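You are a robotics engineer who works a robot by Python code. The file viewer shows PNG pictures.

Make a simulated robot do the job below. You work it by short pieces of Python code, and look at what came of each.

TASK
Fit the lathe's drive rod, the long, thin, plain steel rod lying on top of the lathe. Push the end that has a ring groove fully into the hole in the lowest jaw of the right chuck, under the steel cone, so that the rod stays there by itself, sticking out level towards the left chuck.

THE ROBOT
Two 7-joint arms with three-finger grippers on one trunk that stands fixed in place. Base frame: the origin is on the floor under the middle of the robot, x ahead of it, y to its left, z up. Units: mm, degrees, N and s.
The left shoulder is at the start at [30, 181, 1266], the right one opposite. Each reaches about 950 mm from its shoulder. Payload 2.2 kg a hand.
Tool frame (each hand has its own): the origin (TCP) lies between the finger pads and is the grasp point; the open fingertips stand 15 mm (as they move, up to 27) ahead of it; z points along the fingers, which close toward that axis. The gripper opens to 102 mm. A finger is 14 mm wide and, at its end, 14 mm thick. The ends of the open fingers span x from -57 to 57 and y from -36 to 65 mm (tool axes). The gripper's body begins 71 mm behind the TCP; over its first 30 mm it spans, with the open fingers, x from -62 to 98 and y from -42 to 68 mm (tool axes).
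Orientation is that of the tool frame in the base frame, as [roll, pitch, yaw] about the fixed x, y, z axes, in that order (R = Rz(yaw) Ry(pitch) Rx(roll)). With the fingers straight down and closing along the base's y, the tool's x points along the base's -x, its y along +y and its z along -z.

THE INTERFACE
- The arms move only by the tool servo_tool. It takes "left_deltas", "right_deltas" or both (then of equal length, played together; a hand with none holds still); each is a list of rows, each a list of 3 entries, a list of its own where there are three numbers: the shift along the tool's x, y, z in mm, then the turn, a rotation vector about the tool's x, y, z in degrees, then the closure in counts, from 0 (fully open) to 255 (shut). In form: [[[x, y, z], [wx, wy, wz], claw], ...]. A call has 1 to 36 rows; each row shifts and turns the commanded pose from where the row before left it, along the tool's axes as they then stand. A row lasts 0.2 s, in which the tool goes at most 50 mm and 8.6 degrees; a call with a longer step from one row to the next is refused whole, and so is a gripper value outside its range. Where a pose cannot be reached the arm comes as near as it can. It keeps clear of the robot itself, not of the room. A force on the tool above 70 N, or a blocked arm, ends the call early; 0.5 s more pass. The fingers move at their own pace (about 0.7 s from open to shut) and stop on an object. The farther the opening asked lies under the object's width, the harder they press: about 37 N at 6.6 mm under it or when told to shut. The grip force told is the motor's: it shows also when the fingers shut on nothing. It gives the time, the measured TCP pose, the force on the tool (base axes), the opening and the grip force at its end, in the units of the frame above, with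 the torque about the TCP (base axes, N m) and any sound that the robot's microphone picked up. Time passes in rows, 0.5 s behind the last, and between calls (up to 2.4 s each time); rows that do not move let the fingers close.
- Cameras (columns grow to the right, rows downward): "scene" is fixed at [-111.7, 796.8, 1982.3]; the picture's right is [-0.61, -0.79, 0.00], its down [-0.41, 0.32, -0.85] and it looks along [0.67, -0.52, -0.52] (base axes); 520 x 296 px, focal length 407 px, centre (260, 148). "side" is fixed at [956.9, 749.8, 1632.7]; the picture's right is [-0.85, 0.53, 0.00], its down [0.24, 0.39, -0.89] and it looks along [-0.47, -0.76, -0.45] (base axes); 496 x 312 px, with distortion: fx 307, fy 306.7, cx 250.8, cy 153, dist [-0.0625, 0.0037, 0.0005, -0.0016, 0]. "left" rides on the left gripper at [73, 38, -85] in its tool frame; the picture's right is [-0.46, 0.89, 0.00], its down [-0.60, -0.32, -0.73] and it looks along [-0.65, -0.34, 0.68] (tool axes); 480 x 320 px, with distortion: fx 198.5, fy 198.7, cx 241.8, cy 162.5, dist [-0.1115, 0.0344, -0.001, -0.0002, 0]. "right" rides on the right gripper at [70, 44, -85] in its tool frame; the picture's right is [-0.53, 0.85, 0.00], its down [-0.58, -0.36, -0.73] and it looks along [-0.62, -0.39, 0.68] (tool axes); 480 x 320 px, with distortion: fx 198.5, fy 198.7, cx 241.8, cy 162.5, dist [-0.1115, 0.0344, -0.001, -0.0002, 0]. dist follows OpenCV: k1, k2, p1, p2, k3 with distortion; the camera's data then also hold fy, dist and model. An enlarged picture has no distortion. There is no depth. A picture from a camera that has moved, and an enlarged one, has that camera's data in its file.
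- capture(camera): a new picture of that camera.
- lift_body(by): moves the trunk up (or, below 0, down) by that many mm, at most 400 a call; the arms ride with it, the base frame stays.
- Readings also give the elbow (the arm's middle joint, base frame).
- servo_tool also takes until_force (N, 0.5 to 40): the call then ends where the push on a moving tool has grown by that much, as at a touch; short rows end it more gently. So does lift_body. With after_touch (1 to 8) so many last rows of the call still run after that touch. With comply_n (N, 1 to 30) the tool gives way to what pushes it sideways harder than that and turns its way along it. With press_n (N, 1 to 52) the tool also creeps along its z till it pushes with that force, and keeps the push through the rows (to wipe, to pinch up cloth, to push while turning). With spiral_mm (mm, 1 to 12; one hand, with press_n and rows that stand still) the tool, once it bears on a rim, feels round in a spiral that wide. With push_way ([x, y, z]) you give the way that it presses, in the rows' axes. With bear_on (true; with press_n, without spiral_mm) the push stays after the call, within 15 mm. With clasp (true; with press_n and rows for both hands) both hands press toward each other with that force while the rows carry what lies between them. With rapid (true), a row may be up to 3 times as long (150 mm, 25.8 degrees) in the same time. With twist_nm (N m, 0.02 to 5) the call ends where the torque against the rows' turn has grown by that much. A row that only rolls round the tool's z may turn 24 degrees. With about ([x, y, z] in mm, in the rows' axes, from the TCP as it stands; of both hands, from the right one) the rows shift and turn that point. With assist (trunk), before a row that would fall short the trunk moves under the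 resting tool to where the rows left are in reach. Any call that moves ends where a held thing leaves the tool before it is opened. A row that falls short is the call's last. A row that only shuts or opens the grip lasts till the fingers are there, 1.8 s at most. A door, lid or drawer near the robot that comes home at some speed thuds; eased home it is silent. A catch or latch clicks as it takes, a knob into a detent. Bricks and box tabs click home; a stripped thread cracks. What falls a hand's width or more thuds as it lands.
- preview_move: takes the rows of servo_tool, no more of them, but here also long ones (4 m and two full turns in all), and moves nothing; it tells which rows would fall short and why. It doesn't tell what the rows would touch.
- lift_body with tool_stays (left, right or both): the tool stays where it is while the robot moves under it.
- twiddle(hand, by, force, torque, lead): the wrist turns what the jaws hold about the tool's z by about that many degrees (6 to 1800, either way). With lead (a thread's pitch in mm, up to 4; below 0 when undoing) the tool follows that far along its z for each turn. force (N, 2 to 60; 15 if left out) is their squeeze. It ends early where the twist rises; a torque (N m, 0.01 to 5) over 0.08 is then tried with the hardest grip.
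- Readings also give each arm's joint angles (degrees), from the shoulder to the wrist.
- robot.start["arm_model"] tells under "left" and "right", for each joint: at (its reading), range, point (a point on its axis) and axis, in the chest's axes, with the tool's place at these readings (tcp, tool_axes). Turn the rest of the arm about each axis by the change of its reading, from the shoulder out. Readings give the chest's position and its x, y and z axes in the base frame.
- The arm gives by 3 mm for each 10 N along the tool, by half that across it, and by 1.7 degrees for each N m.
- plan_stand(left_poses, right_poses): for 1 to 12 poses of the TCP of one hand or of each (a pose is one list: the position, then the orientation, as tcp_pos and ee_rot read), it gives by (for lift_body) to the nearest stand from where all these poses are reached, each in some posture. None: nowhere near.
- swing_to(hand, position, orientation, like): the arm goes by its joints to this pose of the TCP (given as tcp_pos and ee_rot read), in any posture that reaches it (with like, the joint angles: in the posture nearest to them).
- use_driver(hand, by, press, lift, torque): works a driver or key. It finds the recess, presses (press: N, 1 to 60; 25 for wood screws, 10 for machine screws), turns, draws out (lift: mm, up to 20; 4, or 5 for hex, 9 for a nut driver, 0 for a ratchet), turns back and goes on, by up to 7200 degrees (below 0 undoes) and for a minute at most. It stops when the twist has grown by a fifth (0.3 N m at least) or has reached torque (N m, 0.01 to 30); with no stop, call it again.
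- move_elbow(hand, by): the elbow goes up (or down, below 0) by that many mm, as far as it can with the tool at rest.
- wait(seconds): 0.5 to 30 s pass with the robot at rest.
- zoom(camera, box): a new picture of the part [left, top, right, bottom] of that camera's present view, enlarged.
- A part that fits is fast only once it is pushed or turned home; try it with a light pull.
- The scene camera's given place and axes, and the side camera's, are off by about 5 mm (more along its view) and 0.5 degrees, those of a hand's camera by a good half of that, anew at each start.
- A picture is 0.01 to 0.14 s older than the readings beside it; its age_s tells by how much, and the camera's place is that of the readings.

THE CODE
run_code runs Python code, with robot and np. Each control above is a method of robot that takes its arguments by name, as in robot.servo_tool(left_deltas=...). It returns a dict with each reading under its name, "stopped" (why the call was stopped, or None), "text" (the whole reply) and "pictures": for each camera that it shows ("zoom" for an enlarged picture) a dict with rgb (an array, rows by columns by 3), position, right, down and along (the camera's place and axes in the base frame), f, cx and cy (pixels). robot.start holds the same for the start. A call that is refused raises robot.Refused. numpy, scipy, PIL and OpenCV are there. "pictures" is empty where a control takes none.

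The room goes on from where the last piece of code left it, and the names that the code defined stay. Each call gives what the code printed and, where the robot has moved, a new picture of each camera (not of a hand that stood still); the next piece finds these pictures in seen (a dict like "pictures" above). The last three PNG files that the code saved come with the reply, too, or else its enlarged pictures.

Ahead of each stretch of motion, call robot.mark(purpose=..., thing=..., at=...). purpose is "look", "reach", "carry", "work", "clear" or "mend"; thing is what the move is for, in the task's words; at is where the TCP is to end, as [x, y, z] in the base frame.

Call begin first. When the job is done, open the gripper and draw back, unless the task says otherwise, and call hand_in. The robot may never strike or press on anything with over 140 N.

Request:
begin()

```text
The code runs in /workdir/runs/start0.
time: 0.0
left_tcp_pos: [389.6, 308.4, 1561.8]
left_ee_rot: [179.8, -0.2, -180.0]
left_ft_force: [-0.4, 0.6, -0.3]
left_moment: [0.01, 0.01, -0.01]
left_finger_gap: 100.3
left_gripper_force: 0.1
left_joint angles: [-10.0, 4.7, -4.6, 68.0, -21.7, 113.8, 1.5]
left_elbow: [82.4, 303.4, 1621.3]
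right_tcp_pos: [412.3, -74.4, 1536.3]
right_ee_rot: [-180.0, -0.1, 180.0]
right_ft_force: [-0.2, 0.1, -0.3]
right_moment: [0.0, -0.01, 0.02]
right_finger_gap: 99.5
right_gripper_force: 0.0
right_joint angles: [-35.5, 10.9, 6.6, 65.0, -17.1, 108.6, 31.6]
right_elbow: [134.4, -230.5, 1622.1]
trunk travel left (down, up): [-350.0, 190.0]
chest position: [2.4, -0.7, 1264.8]
chest axes: [[1.0, 0.0004, -0.0022], [-0.0004, 1.0, -0.0007], [0.0022, 0.0007, 1.0]]
at 0 s; pictures: scene, right, left, side
```

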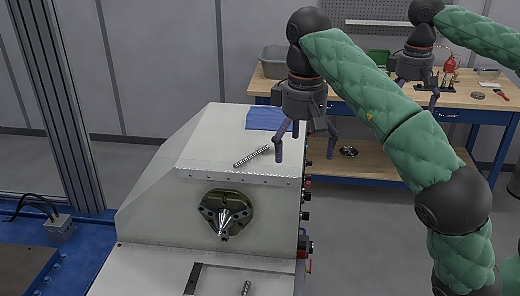

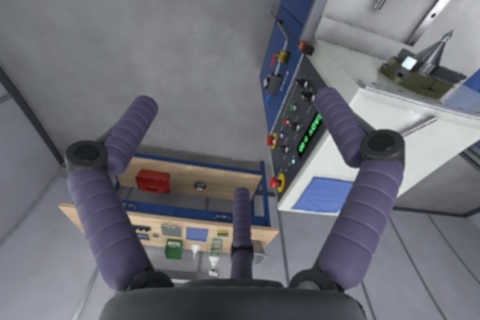

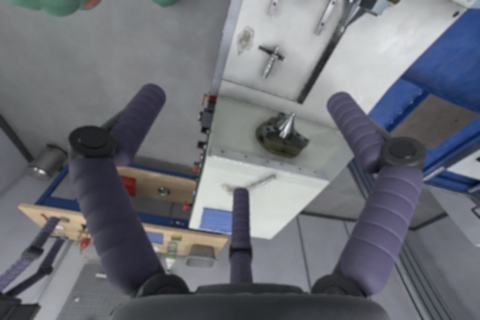

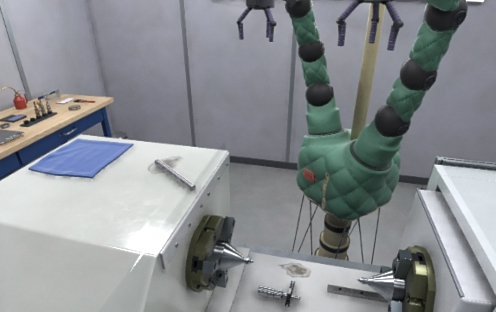

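```python
from PIL import Image
import cv2
print(robot.start.keys())
print(robot.start['arm_model'])
def sv(p,n):
    Image.fromarray(p['rgb']).save(n)
Z={}
def zoom(cam,box,name):
    r=robot.zoom(camera=cam,box=box); p=r['pictures']['zoom']; Z[name]=p; sv(p,name+'.png')
    print(name,p['rgb'].shape,{k:v for k,v in p.items() if k!='rgb'})
    return p
zoom('scene',[215,130,295,180],'s_rod')
zoom('scene',[185,180,265,250],'s_chuck')
zoom('side',[135,145,215,200],'d_rod')
for k,p in robot.start['pictures'].items(): print(k,{a:b for a,b in p.items() if a!='rgb'})
```

```text
dict_keys(['stopped', 'text', 'time', 'left_tcp_pos', 'left_ee_rot', 'left_ft_force', 'left_moment', 'left_finger_gap', 'left_gripper_force', 'left_joint angles', 'left_elbow', 'right_tcp_pos', 'right_ee_rot', 'right_ft_force', 'right_moment', 'right_finger_gap', 'right_gripper_force', 'right_joint angles', 'right_elbow', 'trunk travel left (down, up)', 'chest position', 'chest axes', 'pictures', 'arm_model'])
{'left': {'at': [-10.0, 4.73, -4.58, 68.03, -21.67, 113.79, 1.52], 'range': [[-129.0, 129.0], [-84.0, 118.0], [-26.0, 95.0], [2.0, 147.0], [-164.0, 164.0], [-115.0, 115.0], [-172.0, 172.0]], 'point': [[27.6, 123.1, -155.9], [27.2, 180.4, 1.5], [42.0, 241.8, 177.8], [79.6, 299.5, 355.9], [166.6, 311.2, 433.2], [381.2, 305.6, 528.7], [381.5, 305.6, 458.7]], 'axis': [[-0.0021, 0.3423, 0.9396], [0.1743, 0.9253, -0.3367], [0.1743, 0.9253, -0.3367], [0.1743, 0.9253, -0.3367], [-0.9134, 0.0242, -0.4065], [0.0261, 0.9997, 0.0008], [-0.0034, -0.0007, 1.0]], 'slides': [False, False, False, False, False, False, False], 'tcp': [382.0, 305.7, 300.2], 'tool_axes': [[-1.0, -0.0004, -0.0034], [-0.0004, 1.0, 0.0007], [0.0034, 0.0007, -1.0]]}, 'right': {'at': [-35.55, 10.86, 6.62, 65.03, -17.14, 108.61, 31.61],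 'range': [[-129.0, 129.0], [-84.0, 118.0], [-26.0, 95.0], [2.0, 147.0], [-164.0, 164.0], [-115.0, 115.0], [-172.0, 172.0]], 'point': [[27.6, -124.5, -156.0], [27.2, -182.1, 1.3], [55.5, -226.0, 181.1], [130.4, -232.9, 356.7], [215.4, -193.6, 426.7], [404.8, -76.9, 502.4], [405.1, -76.9, 432.4]], 'axis': [[0.0021, 0.3435, -0.9392], [-0.582, 0.7641, 0.2782], [-0.582, 0.7641, 0.2782], [-0.582, 0.7641, 0.2782], [0.806, 0.4966, 0.3222], [-0.5243, 0.8515, -0.0009], [0.0031, 0.0009, -1.0]], 'slides': [False, False, False, False, False, False, False], 'tcp': [405.6, -76.7, 273.9], 'tool_axes': [[-1.0, -0.0002, -0.0031], [-0.0002, 1.0, 0.0009], [0.0031, 0.0009, -1.0]]}}
s_rod (296, 520, 3) {'position': array([-111.7,  796.8, 1982.3]), 'right': array([-0.6113, -0.7914,  0.    ]), 'down': array([-0.4133,  0.3192, -0.8528]), 'along': array([ 0.6749, -0.5213, -0.5222]), 'f': 2407.2, 'cx': 289.6, 'cy': 106.6, 'age_s': 0.109}
s_chuck (296, 520, 3) {'position': array([-111.7,  796.8, 1982.3]), 'right': array([-0.6113, -0.7914,  0.    ]), 'down': array([-0.4133,  0.3192, -0.8528]), 'along': array([ 0.6749, -0.5213, -0.5222]), 'f': 1719.4, 'cx': 408.0, 'cy': -135.3, 'age_s': 0.109}
d_rod (312, 496, 3) {'position': array([ 956.9,  749.8, 1632.7]), 'right': array([-0.8493,  0.5279,  0.    ]), 'down': array([ 0.2395,  0.3854, -0.8911]), 'along': array([-0.4704, -0.7568, -0.4538]), 'f': 1722.0, 'cx': 675.7, 'cy': 45.3, 'age_s': 0.126}
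scene {'position': array([-111.7,  796.8, 1982.3]), 'right': array([-0.6113, -0.7914,  0.    ]), 'down': array([-0.4133,  0.3192, -0.8528]), 'along': array([ 0.6749, -0.5213, -0.5222]), 'f': 406.6, 'cx': 260.0, 'cy': 148.0, 'age_s': 0.109}
right {'position': array([ 343.3,  -30.2, 1621.5]), 'right': array([ 0.5342,  0.8453, -0.0012]), 'down': array([ 0.5773, -0.3639,  0.731 ]), 'along': array([ 0.6175, -0.3913, -0.6823]), 'f': 198.5, 'cx': 241.8, 'cy': 162.5, 'fy': 198.7, 'dist': array([-0.1115,  0.0344, -0.001 , -0.0002,  0.    ]), 'model': 'radial', 'age_s': 0.11}
left {'position': array([ 314.5,  345.2, 1646.6]), 'right': array([ 0.4644,  0.8856, -0.0014]), 'down': array([ 0.6043, -0.3156,  0.7317]), 'along': array([ 0.6474, -0.3407, -0.6817]), 'f': 198.5, 'cx': 241.8, 'cy': 162.5, 'fy': 198.7, 'dist': array([-0.1115,  0.0344, -0.001 , -0.0002,  0.    ]), 'model': 'radial', 'age_s': 0.1}
side {'position': array([ 956.9,  749.8, 1632.7]), 'right': array([-0.8493,  0.5279,  0.    ]), 'down': array([ 0.2395,  0.3854, -0.8911]), 'along': array([-0.4704, -0.7568, -0.4538]), 'f': 307.0, 'cx': 250.8, 'cy': 153.0, 'fy': 306.7, 'dist': array([-0.0625,  0.0037,  0.0005, -0.0016,  0.    ]), 'model': 'radial', 'age_s': 0.126}
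at 0 s; pictures: s_rod.png, s_chuck.png, d_rod.png
```

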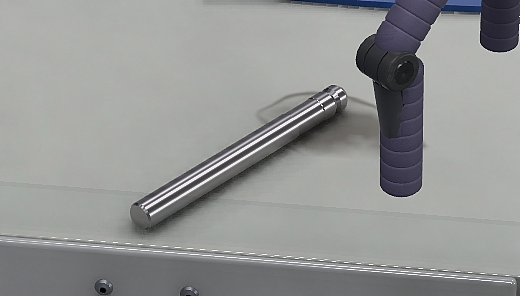

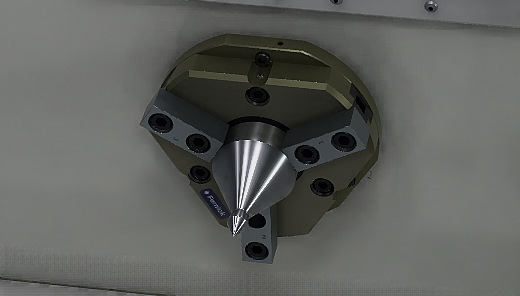

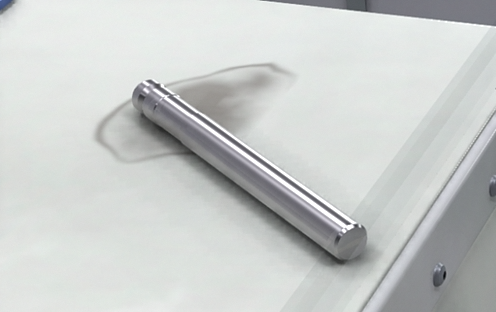

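```python
zoom('side',[175,205,265,300],'d_chuck')
zoom('scene',[205,215,250,245],'s_jaw')
zoom('side',[240,230,440,312],'d_bed')
```

```text
d_chuck (312, 496, 3) {'position': array([ 956.9,  749.8, 1632.7]), 'right': array([-0.8493,  0.5279,  0.    ]), 'down': array([ 0.2395,  0.3854, -0.8911]), 'along': array([-0.4704, -0.7568, -0.4538]), 'f': 981.0, 'cx': 347.7, 'cy': -166.8, 'age_s': 0.126}
s_jaw (296, 520, 3) {'position': array([-111.7,  796.8, 1982.3]), 'right': array([-0.6113, -0.7914,  0.    ]), 'down': array([-0.4133,  0.3192, -0.8528]), 'along': array([ 0.6749, -0.5213, -0.5222]), 'f': 4012.0, 'cx': 580.7, 'cy': -661.1, 'age_s': 0.109}
d_bed (312, 496, 3) {'position': array([ 956.9,  749.8, 1632.7]), 'right': array([-0.8493,  0.5279,  0.    ]), 'down': array([ 0.2395,  0.3854, -0.8911]), 'along': array([-0.4704, -0.7568, -0.4538]), 'f': 728.1, 'cx': 25.7, 'cy': -93.3, 'age_s': 0.126}
at 0 s; pictures: d_chuck.png, s_jaw.png, d_bed.png
```

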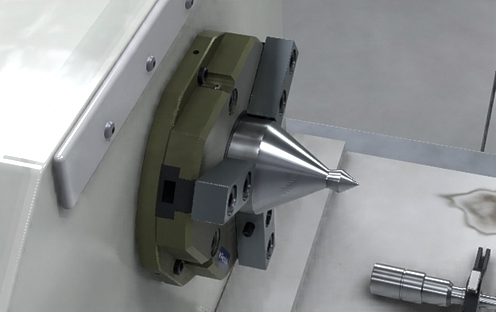

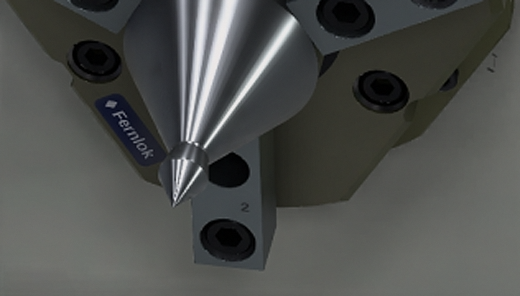

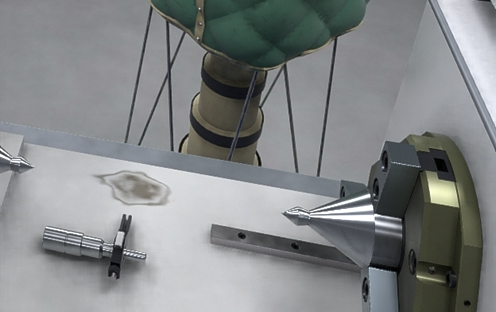

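```python
zoom('left',[245,100,320,165],'l_chuck')
zoom('left',[220,0,400,120],'l_bed')
zoom('right',[370,20,480,110],'r_chuck')
```

```text
l_chuck (320, 480, 3) {'position': array([ 314.5,  345.2, 1646.6]), 'right': array([ 0.4644,  0.8856, -0.0014]), 'down': array([ 0.6043, -0.3156,  0.7317]), 'along': array([ 0.6474, -0.3407, -0.6817]), 'f': 952.6, 'cx': 39.3, 'cy': 307.5, 'age_s': 0.1}
l_bed (320, 480, 3) {'position': array([ 314.5,  345.2, 1646.6]), 'right': array([ 0.4644,  0.8856, -0.0014]), 'down': array([ 0.6043, -0.3156,  0.7317]), 'along': array([ 0.6474, -0.3407, -0.6817]), 'f': 470.0, 'cx': 61.8, 'cy': 421.1, 'age_s': 0.1}
r_chuck (320, 480, 3) {'position': array([ 343.3,  -30.2, 1621.5]), 'right': array([ 0.5342,  0.8453, -0.0012]), 'down': array([ 0.5773, -0.3639,  0.731 ]), 'along': array([ 0.6175, -0.3913, -0.6823]), 'f': 629.4, 'cx': -370.4, 'cy': 494.5, 'age_s': 0.11}
at 0 s; pictures: l_chuck.png, l_bed.png, r_chuck.png
```

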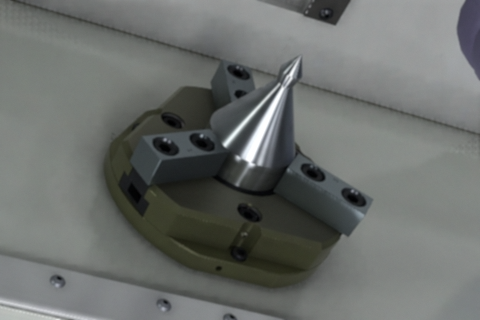

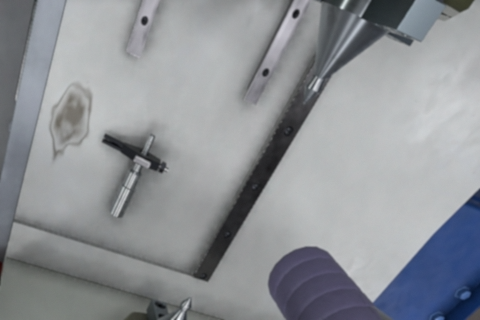

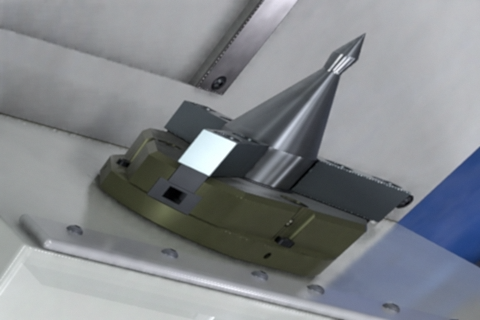

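```python
def ray(p,u,v):
    if 'dist' in p and p.get('dist') is not None:
        K=np.array([[p['f'],0,p['cx']],[0,p.get('fy',p['f']),p['cy']],[0,0,1]])
        x,y=cv2.undistortPoints(np.array([[[u,v]]],float),K,np.array(p['dist'])).ravel()
    else:
        x=(u-p['cx'])/p['f']; y=(v-p['cy'])/p['f']
    d=np.array(p['right'])*x+np.array(p['down'])*y+np.array(p['along'])
    return np.array(p['position'],float),d/np.linalg.norm(d)
def tri(obs):
    A=np.zeros((3,3));b=np.zeros(3);rs=[]
    for p,u,v in obs:
        if isinstance(p,str): p=Z[p]
        o,d=ray(p,u,v);M=np.eye(3)-np.outer(d,d);A+=M;b+=M@o;rs.append((o,M))
    X=np.linalg.solve(A,b)
    return X,[round(float(np.linalg.norm(M@(X-o))),1) for o,M in rs]
def proj(p,X):
    if isinstance(p,str): p=Z[p]
    d=np.array(X)-p['position']; z=d@p['along']
    x=d@p['right']/z;y=d@p['down']/z
    if 'dist' in p and p.get('dist') is not None:
        k1,k2,p1,p2,k3=p['dist'];r2=x*x+y*y;s=1+k1*r2+k2*r2*r2
        x,y=x*s+2*p1*x*y+p2*(r2+2*x*x),y*s+p1*(r2+2*y*y)+2*p2*x*y
    return np.array([p['cx']+p['f']*x,p['cy']+p.get('fy',p['f'])*y])
np.set_printoptions(precision=2,suppress=True)
print('tip',tri([('s_jaw',175,206),('d_chuck',358,184),('l_chuck',301,56),('r_chuck',365,34)]))
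print('tip',tri([('s_jaw',175,206),('d_chuck',358,184)]))
print('tip',tri([('l_chuck',301,56),('r_chuck',365,34)]))
print('screw',tri([('s_jaw',228,239),('d_chuck',270,243),('l_chuck',238,73)]))
print('hole',tri([('s_jaw',228,169),('d_chuck',269,217),('l_chuck',241,95)]))
print('rod plain end',tri([('s_rod',140,216),('d_rod',351,244)]))
print('rod groove end',tri([('s_rod',338,97),('d_rod',145,93)]))
zoom('left',[215,160,290,205],'l_rod')
zoom('right',[385,100,450,145],'r_rod')
zoom('side',[200,255,245,295],'d_jaw')
```

```text
tip (array([ 690.39,  335.15, 1108.26]), [1.1, 1.5, 2.6, 2.0])
tip (array([ 689.87,  334.97, 1108.42]), [1.2, 1.2])
tip (array([ 693.06,  336.43, 1104.81]), [2.0, 2.0])
screw (array([ 736.98,  289.15, 1033.01]), [2.3, 1.8, 1.2])
hole (array([ 737.14,  287.91, 1060.96]), [0.5, 0.1, 0.5])
rod plain end (array([ 771.31,  215.19, 1267.56]), [1.2, 1.2])
rod groove end (array([ 802.74,   55.62, 1267.68]), [0.4, 0.4])
l_rod (320, 480, 3) {'position': array([ 314.5,  345.2, 1646.6]), 'right': array([ 0.46,  0.89, -0.  ]), 'down': array([ 0.6 , -0.32,  0.73]), 'along': array([ 0.65, -0.34, -0.68]), 'f': 1257.0, 'cx': 170.9, 'cy': 31.7, 'age_s': 0.1}
r_rod (320, 480, 3) {'position': array([ 343.3,  -30.2, 1621.5]), 'right': array([ 0.53,  0.85, -0.  ]), 'down': array([ 0.58, -0.36,  0.73]), 'along': array([ 0.62, -0.39, -0.68]), 'f': 1233.7, 'cx': -941.2, 'cy': 428.8, 'age_s': 0.11}
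d_jaw (312, 496, 3) {'position': array([ 956.9,  749.8, 1632.7]), 'right': array([-0.85,  0.53,  0.  ]), 'down': array([ 0.24,  0.39, -0.89]), 'along': array([-0.47, -0.76, -0.45]), 'f': 2308.1, 'cx': 462.6, 'cy': -772.6, 'age_s': 0.126}
at 0 s; pictures: l_rod.png, r_rod.png, d_jaw.png
```

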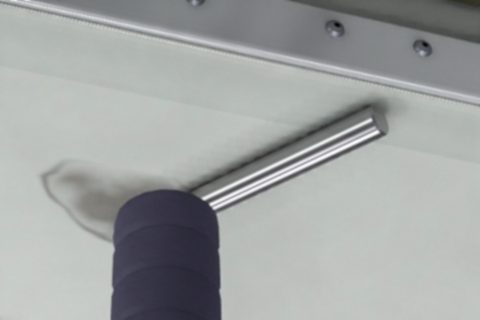

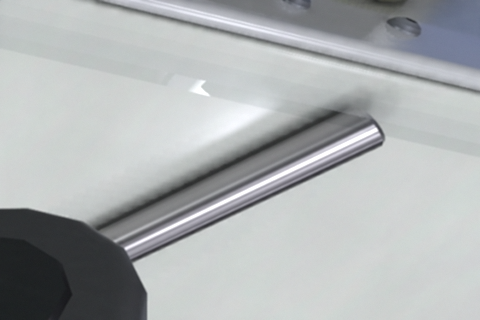

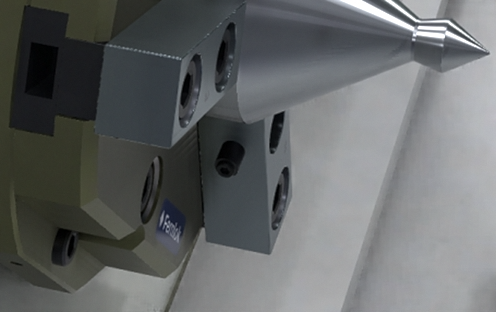

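```python
print('left tip',tri([('d_bed',284,213),('l_bed',307,98)]))
S=robot.start['pictures']
for k in S: Z[k]=S[k]
for k in ['scene','side','left']:
    Image.fromarray(S[k]['rgb']).resize((S[k]['rgb'].shape[1]*3,S[k]['rgb'].shape[0]*3),Image.LANCZOS).save(k+'3.png')
```

```text
left tip (array([ 531.27,  495.49, 1109.45]), [3.5, 3.5])
at 0 s; pictures: scene3.png, side3.png, left3.png
```

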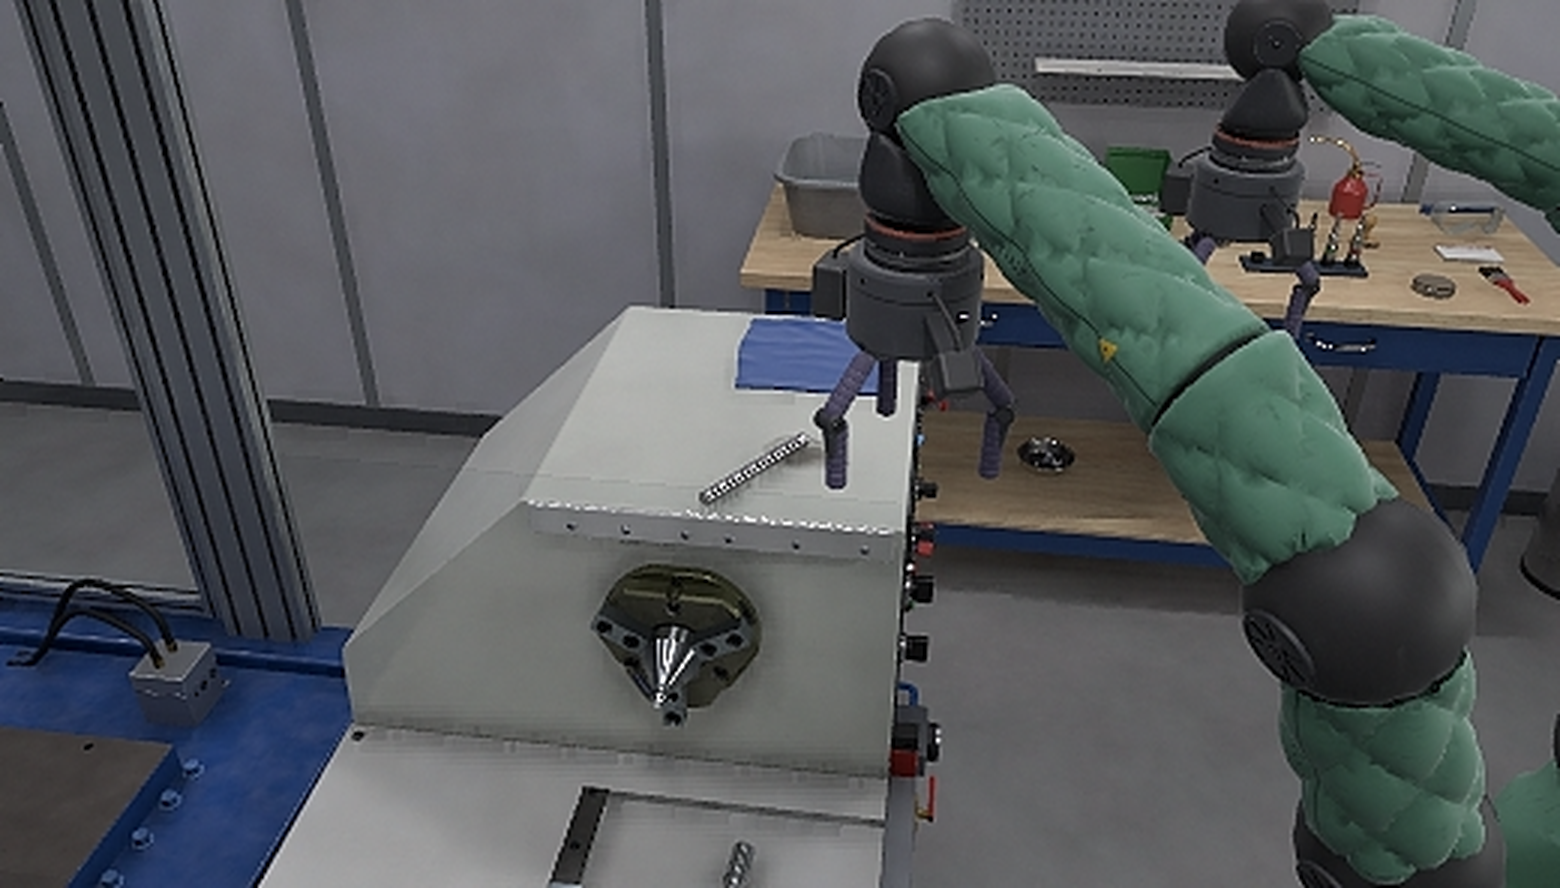

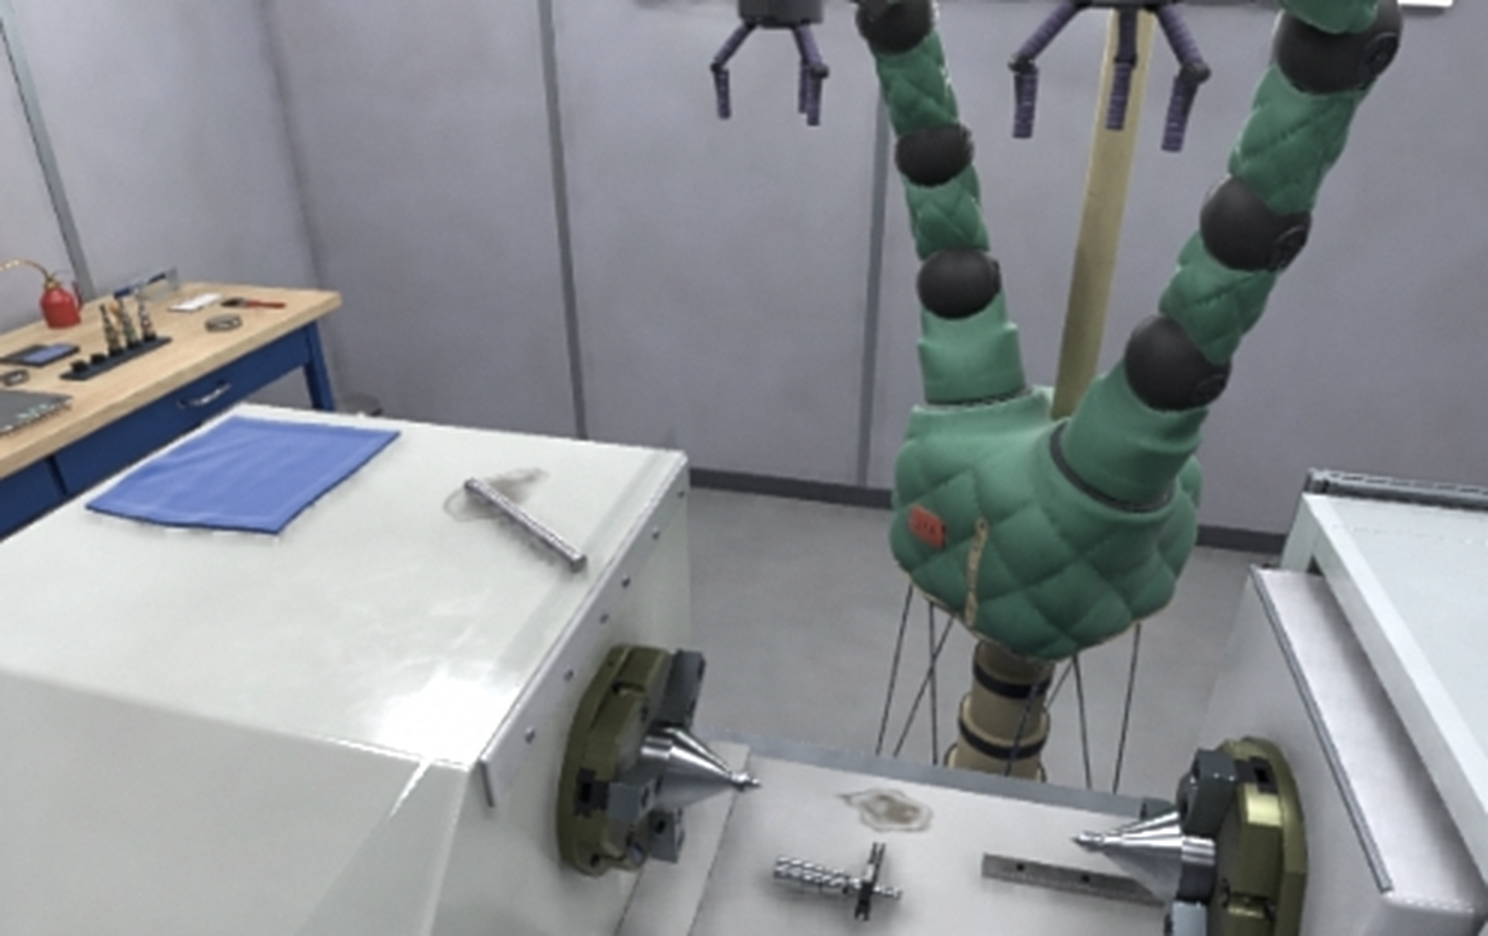

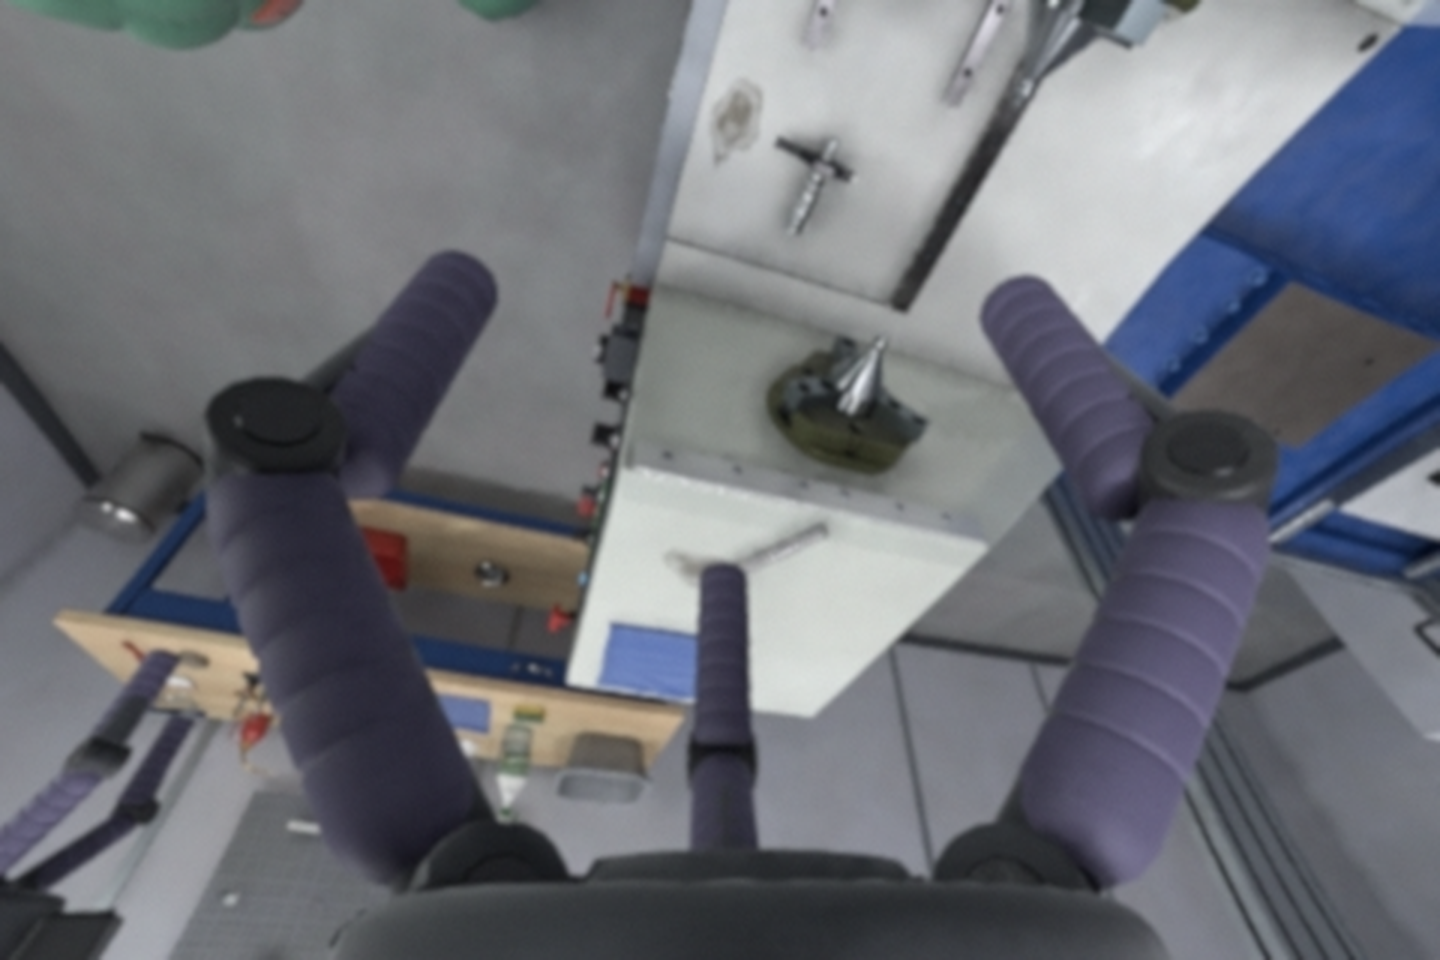

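```python
from scipy.spatial.transform import Rotation as Rot, Slerp
def R_of(e): return Rot.from_euler('xyz',e,degrees=True).as_matrix()
def e_of(R): return Rot.from_matrix(R).as_euler('xyz',degrees=True)
def unit(v): v=np.array(v,float); return v/np.linalg.norm(v)
Pp=np.array([771.3,215.2,1267.6]); Pg=np.array([802.7,55.6,1267.7]); urod=unit(Pg-Pp); urod[2]=0
H=np.array([737.1,287.9,1061.0]); uax=unit([0.705,-0.709,0])
# tool-frame: a = towards the camera (30 deg), b = along rod to groove end
ta=np.array([np.cos(np.radians(30)),np.sin(np.radians(30)),0]); tz=np.array([0,0,1.])
def Rtool(u,tilt):
    far=np.cross([0,0,1],u)   # horizontal, away from robot
    t=np.radians(tilt); z=far*np.sin(t)+np.array([0,0,-1])*np.cos(t)
    a=-(far*np.cos(t)+np.array([0,0,1])*np.sin(t))
    return np.c_[a,np.cross(z,a),z]@np.c_[ta,np.cross(tz,ta),tz].T
print(np.cross([0,0,1],urod), Rtool(urod,0).T@urod)
for tilt in [0,3,5,8,10,12,15,18,22]:
    R=Rtool(urod,tilt); p=Pp+urod*32-R[:,2]*20
    R2=Rtool(uax,10); p2=H-uax*100-R2[:,2]*20
    try:
        r=robot.plan_stand(left_poses=[list(p)+list(e_of(R)),list(p2)+list(e_of(R2))])
        print(tilt,p,e_of(R),r['text'])
    except Exception as ex: print(tilt,ex)
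zoom('side',[325,0,415,58],'d_fing')
zoom('scene',[260,110,345,170],'s_fing')
```

```text
[ 0.98  0.19 -0.  ] [ 0.5  -0.87  0.  ]
0 [ 777.48  183.8  1287.6 ] [-180.      0.   -138.87] by: None
3 [ 776.45  183.6  1287.57] [-178.5     2.6  -138.84] by: None
5 [ 775.77  183.47 1287.52] [-177.5     4.33 -138.78] by: None
8 [ 774.75  183.26 1287.41] [-175.98    6.92 -138.63] by: None
10 [ 774.07  183.13 1287.3 ] [-174.96    8.65 -138.49] by: None
12 [ 773.4   183.   1287.16] [-173.93   10.37 -138.32] by: None
15 [ 772.4   182.8  1286.92] [-172.37   12.95 -138.  ] by: None
18 [ 771.41  182.61 1286.62] [-170.77   15.52 -137.61] by: 100.0
22 [ 770.13  182.36 1286.14] [-168.58   18.93 -136.96] by: 100.0
d_fing (312, 496, 3) {'position': array([ 956.9,  749.8, 1632.7]), 'right': array([-0.85,  0.53,  0.  ]), 'down': array([ 0.24,  0.39, -0.89]), 'along': array([-0.47, -0.76, -0.45]), 'f': 1517.5, 'cx': -359.8, 'cy': 786.6, 'age_s': 0.126}
s_fing (296, 520, 3) {'position': array([-111.7,  796.8, 1982.3]), 'right': array([-0.61, -0.79,  0.  ]), 'down': array([-0.41,  0.32, -0.85]), 'along': array([ 0.67, -0.52, -0.52]), 'f': 2006.0, 'cx': 50.3, 'cy': 187.5, 'age_s': 0.109}
at 0 s; pictures: scene, side, d_fing.png, s_fing.png
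```

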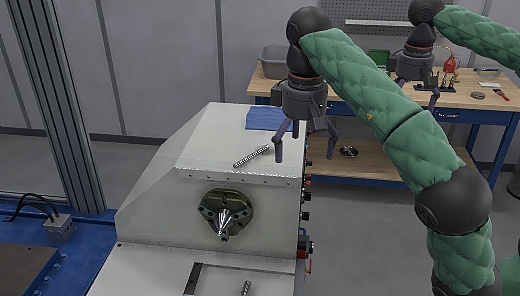

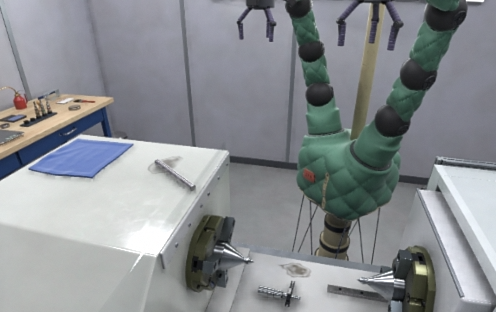

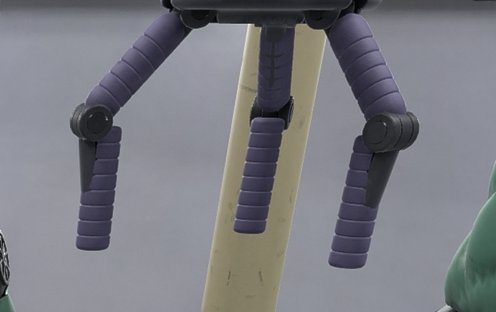

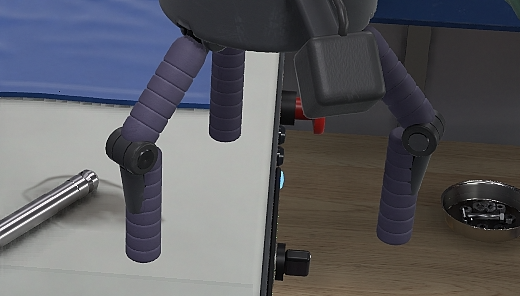

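```python
AM=robot.start['arm_model']
def fk(q,hand='left',chest=None,axes=None):
    m=AM[hand]; R=np.eye(3); t=np.zeros(3); pts=[]
    for i in range(7):
        p=np.array(m['point'][i]); a=unit(m['axis'][i])
        pts.append(R@p+t)
        Ri=Rot.from_rotvec(a*np.radians(q[i]-m['at'][i])).as_matrix()
        t=t+R@(p-Ri@p); R=R@Ri
    P=R@np.array(m['tcp'])+t; T=R@np.array(m['tool_axes']).T
    c=np.array(robot.start['chest position']) if chest is None else np.array(chest)
    A=np.array(robot.start['chest axes'] if axes is None else axes).T
    return A@P+c,A@T,[A@x+c for x in pts]
q0=np.array(robot.start['left_joint angles']); print(fk(q0)[0],robot.start['left_tcp_pos'])
best=[]
for q3 in range(-26,30,4):
    print(q3,[round(float(np.linalg.norm(fk([0,0,q3,q4,0,0,0])[2][5]-fk([0,0,q3,q4,0,0,0])[2][1]))) for q4 in (2,6,10,15,20,30)])
for s in (15,30,60):
  for tilt in [8,10,12,14,15,16,17,18]:
    R=Rtool(urod,tilt); p=Pp+urod*s-R[:,2]*20
    r=robot.plan_stand(left_poses=[list(p)+list(e_of(R))])
    w=p-R[:,2]*228.5
    print(s,tilt,r['text'],[round(float(np.linalg.norm(w-np.array([30,180,1266+d])))) for d in (0,100,190)])
```

```text
[ 384.71  305.66 1564.36] [389.6, 308.4, 1561.8]
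-26 [708, 713, 717, 720, 722, 722]
-22 [712, 716, 720, 723, 724, 723]
-18 [715, 719, 722, 724, 725, 723]
-14 [718, 721, 724, 725, 726, 722]
-10 [720, 722, 724, 726, 726, 721]
-6 [721, 723, 725, 725, 725, 719]
-2 [721, 723, 724, 724, 723, 717]
2 [721, 723, 723, 723, 721, 713]
6 [720, 721, 721, 721, 718, 710]
10 [719, 719, 719, 718, 715, 705]
14 [716, 717, 716, 714, 711, 700]
18 [713, 713, 712, 710, 706, 694]
22 [710, 709, 708, 705, 700, 688]
26 [706, 705, 703, 699, 694, 680]
15 8 by: None [752, 726, 713]
15 10 by: None [744, 717, 704]
15 12 by: None [735, 709, 696]
15 14 by: None [727, 700, 687]
15 15 by: None [723, 696, 683]
15 16 by: None [718, 691, 679]
15 17 by: 100.0 [714, 687, 675]
15 18 by: 100.0 [710, 683, 671]
30 8 by: None [755, 728, 715]
30 10 by: None [747, 720, 707]
30 12 by: None [738, 711, 699]
30 14 by: None [730, 703, 690]
30 15 by: None [725, 699, 686]
30 16 by: None [721, 694, 682]
30 17 by: None [717, 690, 678]
30 18 by: 100.0 [713, 686, 674]
60 8 by: None [761, 735, 722]
60 10 by: None [753, 726, 713]
60 12 by: None [744, 718, 705]
60 14 by: None [736, 709, 697]
60 15 by: None [732, 705, 693]
60 16 by: None [728, 701, 689]
60 17 by: None [723, 697, 684]
60 18 by: None [719, 693, 680]
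at 0 s; pictures: scene, side
```

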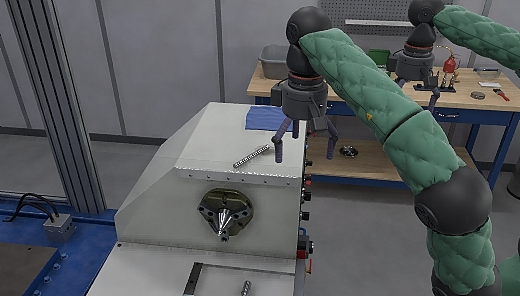

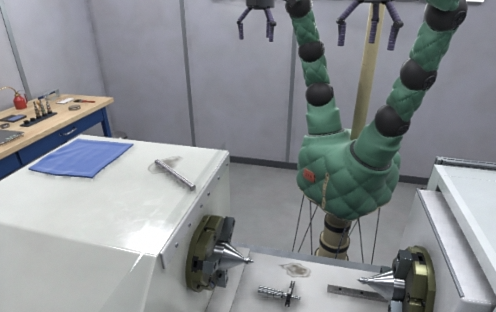

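```python
def rows_from(poses,P0,R0):
    rows=[];P=np.array(P0,float);R=np.array(R0)
    for p,r,c in poses:
        d=R.T@(np.array(p)-P); w=Rot.from_matrix(R.T@r).as_rotvec(degrees=True)
        rows.append([[float(x) for x in d],[float(x) for x in w],int(round(c))]); P=np.array(p);R=r
    return rows
P0=np.array(robot.start['left_tcp_pos']);R0=R_of(robot.start['left_ee_rot'])
for tilt in [4,6,8,10,12,14]:
    R=Rtool(urod,tilt); p=Pp+urod*30-R[:,2]*20-np.array([0,0,185])
    r=robot.preview_move(left_deltas=rows_from([(p,R,0)],P0,R0))
    print(tilt,r['text'])
print(r.keys())
```

```text
4 left hand would fall short: row 1 (row 1: the arm is stretched; short by 8.0 mm and 1.0 degrees; no clear posture reaches the last pose from here; it does with the tool turned by [-1.0, -15.0, 0.0] degrees about the base axes; with assist the robot looks for a place from which the rows are in reach)
6 every row is in reach
8 every row is in reach
10 every row is in reach
12 every row is in reach
14 every row is in reach
dict_keys(['stopped', 'text', 'every row is in reach', 'pictures'])
at 0 s; pictures: scene, side
```

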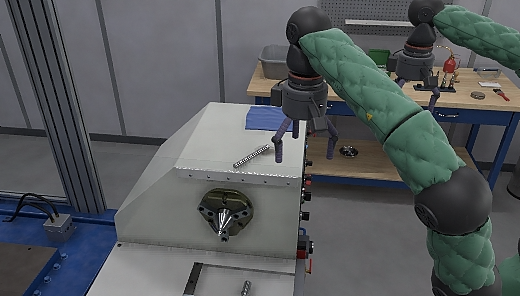

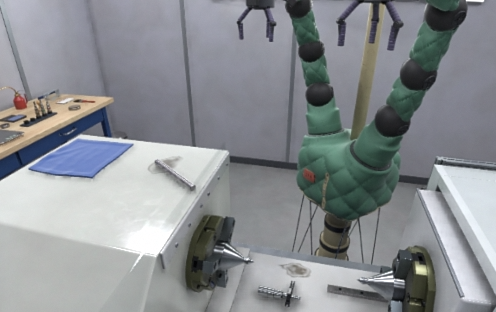

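```python
def crop(p,box,name,k=4,marks=()):
    if isinstance(p,str): p=Z[p]
    l,t,r,b=box
    im=cv2.resize(p['rgb'][t:b,l:r],None,fx=k,fy=k,interpolation=cv2.INTER_CUBIC).copy()
    for m in marks:
        pts,col=m
        for X in pts:
            u,v=proj(p,X); cv2.circle(im,(int(round((u-l+0.5)*k-0.5)),int(round((v-t+0.5)*k-0.5))),1,col,-1)
    Image.fromarray(im).save(name+'.png')
def circ(C,n,r,N=36):
    n=unit(n); a=unit(np.cross(n,[0.1,0.05,1]) if abs(n[2])<0.9 else np.cross(n,[1,0,0])); b=np.cross(n,a)
    return [np.array(C)+r*(a*np.cos(t)+b*np.sin(t)) for t in np.linspace(0,2*np.pi,N,endpoint=False)]
mk=[(circ(Pp,urod,8),(255,0,0)),(circ(Pg,urod,8),(255,0,0)),(circ(Pg-urod*20,urod,8),(0,255,0))]
crop('s_rod',[110,60,380,245],'c1',4,mk); crop('d_rod',[110,60,390,280],'c2',4,mk)
print(np.linalg.norm(Pg-Pp))
print(tri([('s_rod',140,216),('d_rod',351,244),('l_rod',381,121)]))
print('bed mic',tri([('d_bed',46,237),('l_bed',116,213)]))
print('corner',tri([('scene',905/3,534/3),('side',686/3,454/3)]))
```

```text
162.65955244005806
(array([ 771.85,  216.36, 1269.04]), [1.7, 1.7, 1.9])
bed mic (array([632.13, 272.48, 910.05]), [0.4, 0.4])
corner (array([ 611.09,   77.82, 1254.77]), [0.6, 0.6])
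at 0 s; pictures: c1.png, c2.png
```

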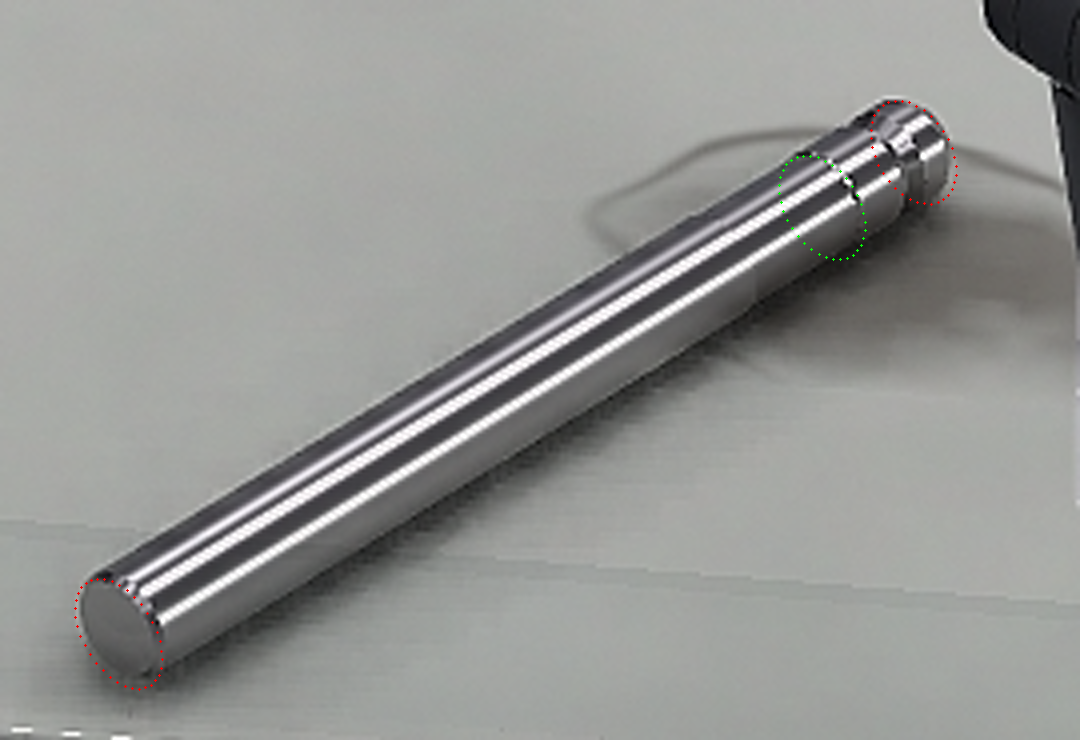

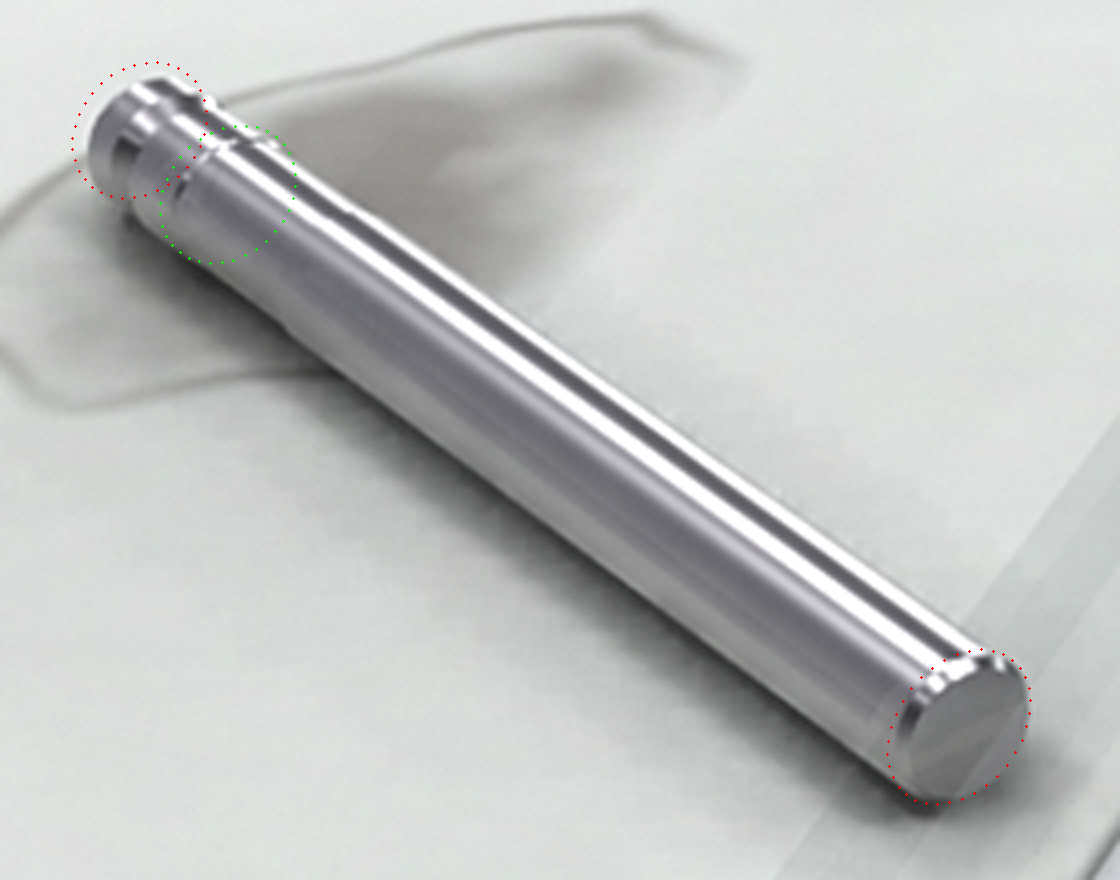

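```python
ST=dict(robot.start)
def upd(r):
    global ST
    ST=r; return r
def cur(): return np.array(ST['left_tcp_pos'],float),R_of(ST['left_ee_rot'])
def show(r):
    print({k:r[k] for k in r if k.startswith('left') or k in('stopped','time','chest position')})
def ease(t): return t*t*(3-2*t)
tb=np.array([0.5,-np.sqrt(3)/2,0])
Rg=Rtool(urod,9)
Cg=Pp+urod*42
off=-5*ta+22*tz
Gp=Cg-Rg@off
hover=Gp-Rg[:,2]*45
robot.mark(purpose='reach',thing='drive rod',at=[float(x) for x in hover])
r=upd(robot.lift_body(by=185,tool_stays='both')); print(r['text'])
P0,R0=cur()
def bez(pts,t):
    pts=[np.array(p,float) for p in pts]
    while len(pts)>1: pts=[a*(1-t)+b*t for a,b in zip(pts[:-1],pts[1:])]
    return pts[0]
N=18
sl=Slerp([0,1],Rot.from_matrix([R0,Rg]))
poses=[]
for i in range(1,N+1):
    t=ease(i/N)
    poses.append((bez([P0,P0+(hover-P0)*0.36,hover+[-75,15,95],hover],t),sl(t).as_matrix(),105*t))
rows=rows_from(poses,P0,R0)
print(max(np.linalg.norm(x[0]) for x in rows),robot.preview_move(left_deltas=rows)['text'])
```

```text
time: 3.3
left_tcp_pos: [389.8, 308.1, 1561.3]
left_ee_rot: [179.9, -0.3, -179.9]
left_ft_force: [0.8, -0.4, -0.7]
left_moment: [0.0, -0.01, 0.02]
left_finger_gap: 100.3
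left_gripper_force: 0.1
left_joint angles: [0.2, -8.4, 7.7, 98.6, -20.2, 82.6, 2.6]
left_elbow: [41.1, 308.1, 1802.7]
right_tcp_pos: [411.7, -75.3, 1535.3]
right_ee_rot: [-179.9, -0.1, 180.0]
right_ft_force: [-0.3, 0.4, -0.2]
right_moment: [0.02, -0.02, 0.01]
right_finger_gap: 99.5
right_gripper_force: 0.0
right_joint angles: [-28.6, -1.4, 21.7, 90.9, -17.9, 79.2, 33.6]
right_elbow: [116.6, -259.0, 1796.3]
trunk travel left (down, up): [-535.0, 5.0]
chest position: [3.7, -0.3, 1449.7]
chest axes: [[1.0, 0.0, -0.0022], [0.0, 1.0, -0.0006], [0.0022, 0.0006, 1.0]]
40.51436828258353 every row is in reach
at 3 s; pictures: scene, side
```

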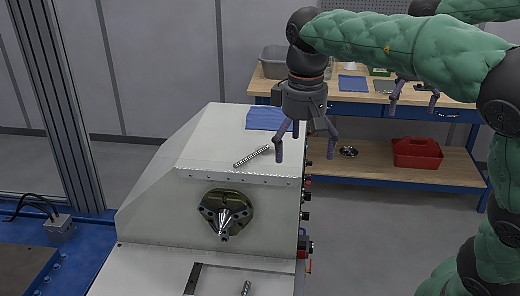

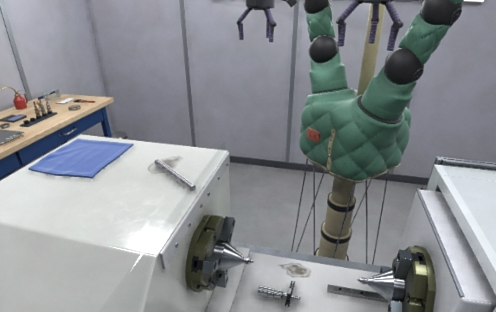

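```python
r=upd(robot.servo_tool(left_deltas=rows)); show(r); print(hover,e_of(Rg))
POSE={}
POSE['h']=cur()
for k,p in r['pictures'].items(): Z['h_'+k]=p
def zoom(cam,box,name):
    r=robot.zoom(camera=cam,box=[int(round(b)) for b in box]); p=r['pictures']['zoom']; Z[name]=p; sv(p,name+'.png'); return p
def zoom_at(cam,X,w,name):
    p=robot.capture(camera=cam)['pictures'][cam]; u,v=proj(p,X); Hh,W=p['rgb'].shape[:2]; h=w*Hh/W
    l=min(max(u-w/2,0),W-w); t=min(max(v-h/2,0),Hh-h)
    return zoom(cam,[l,t,l+w,t+h],name)
zoom_at('scene',Cg+[0,-20,25],86,'h_s'); zoom_at('side',Cg+[0,-20,25],90,'h_d'); zoom('left',[140,80,340,213],'h_l');
```

```text
{'stopped': None, 'time': 8.0, 'left_tcp_pos': [761.9, 168.9, 1338.8], 'left_ee_rot': [-175.1, 7.9, -138.6], 'left_ft_force': [-0.1, -0.4, -0.1], 'left_moment': [0.02, -0.02, -0.01], 'left_finger_gap': 58.7, 'left_gripper_force': 0.1, 'left_joint angles': [-4.7, 60.3, 3.8, 38.3, -23.3, 71.0, 50.5], 'left_elbow': [376.5, 202.1, 1594.6], "left joints allow a turn about the tool's z of": [220.0, -120.0], 'chest position': [4.5, 1.3, 1450.2]}
[ 764.28  171.01 1332.99] [-175.47    7.79 -138.56]
at 8 s; pictures: scene, left, side, h_s.png, h_d.png, h_l.png
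```

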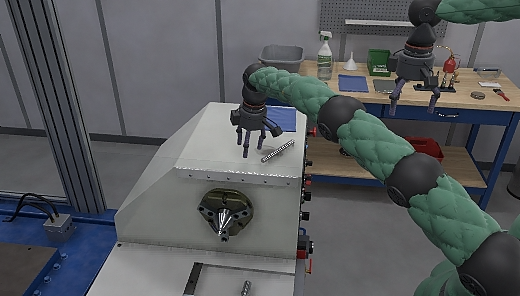

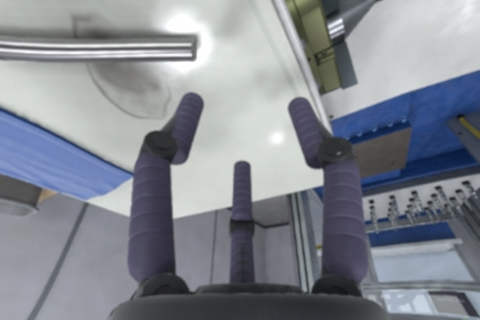

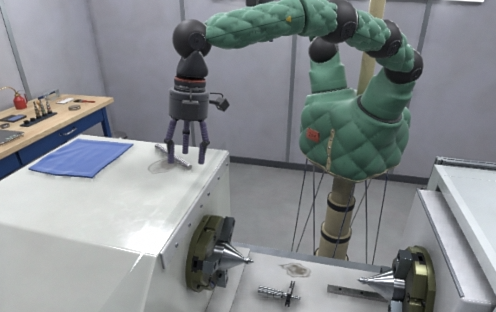

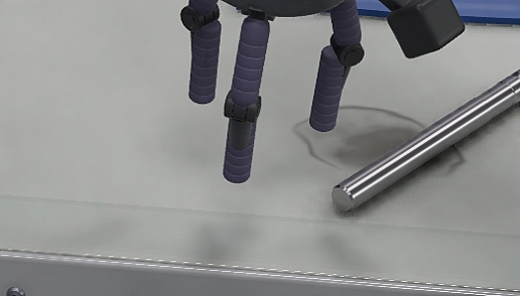

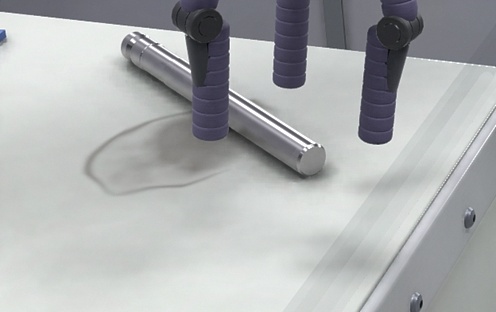

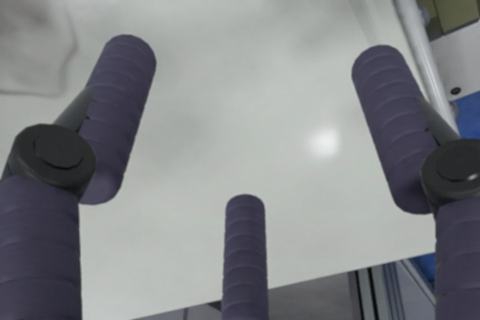

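```python
print(ST['text'])
zoom('scene',[238,125,324,174],'h_s2'); zoom('side',[135,130,215,180],'h_d2'); zoom('left',[0,0,240,160],'h_l2')
print(tri([('h_s',342,199),('h_d',313,161)]))
```

```text
time: 8.0
left_tcp_pos: [761.9, 168.9, 1338.8]
left_ee_rot: [-175.1, 7.9, -138.6]
left_ft_force: [-0.1, -0.4, -0.1]
left_moment: [0.02, -0.02, -0.01]
left_finger_gap: 58.7
left_gripper_force: 0.1
left_joint angles: [-4.7, 60.3, 3.8, 38.3, -23.3, 71.0, 50.5]
left_elbow: [376.5, 202.1, 1594.6]
right_tcp_pos: [412.2, -76.5, 1536.1]
right_ee_rot: [-180.0, -0.1, 180.0]
right_ft_force: [-0.3, 0.1, 0.1]
right_moment: [-0.04, -0.01, -0.03]
right_finger_gap: 99.5
right_gripper_force: 0.1
right_joint angles: [-28.9, -1.8, 21.7, 91.2, -17.9, 79.3, 33.8]
right_elbow: [112.0, -257.1, 1798.0]
left joints allow a turn about the tool's z of: [220.0, -120.0]
trunk travel left (down, up): [-535.0, 5.0]
chest position: [4.5, 1.3, 1450.2]
chest axes: [[1.0, 0.0, -0.0033], [0.0, 1.0, 0.0], [0.0033, 0.0, 1.0]]
(array([ 743.34,  126.31, 1267.23]), [1.1, 1.1])
at 8 s; pictures: h_s2.png, h_d2.png, h_l2.png
```

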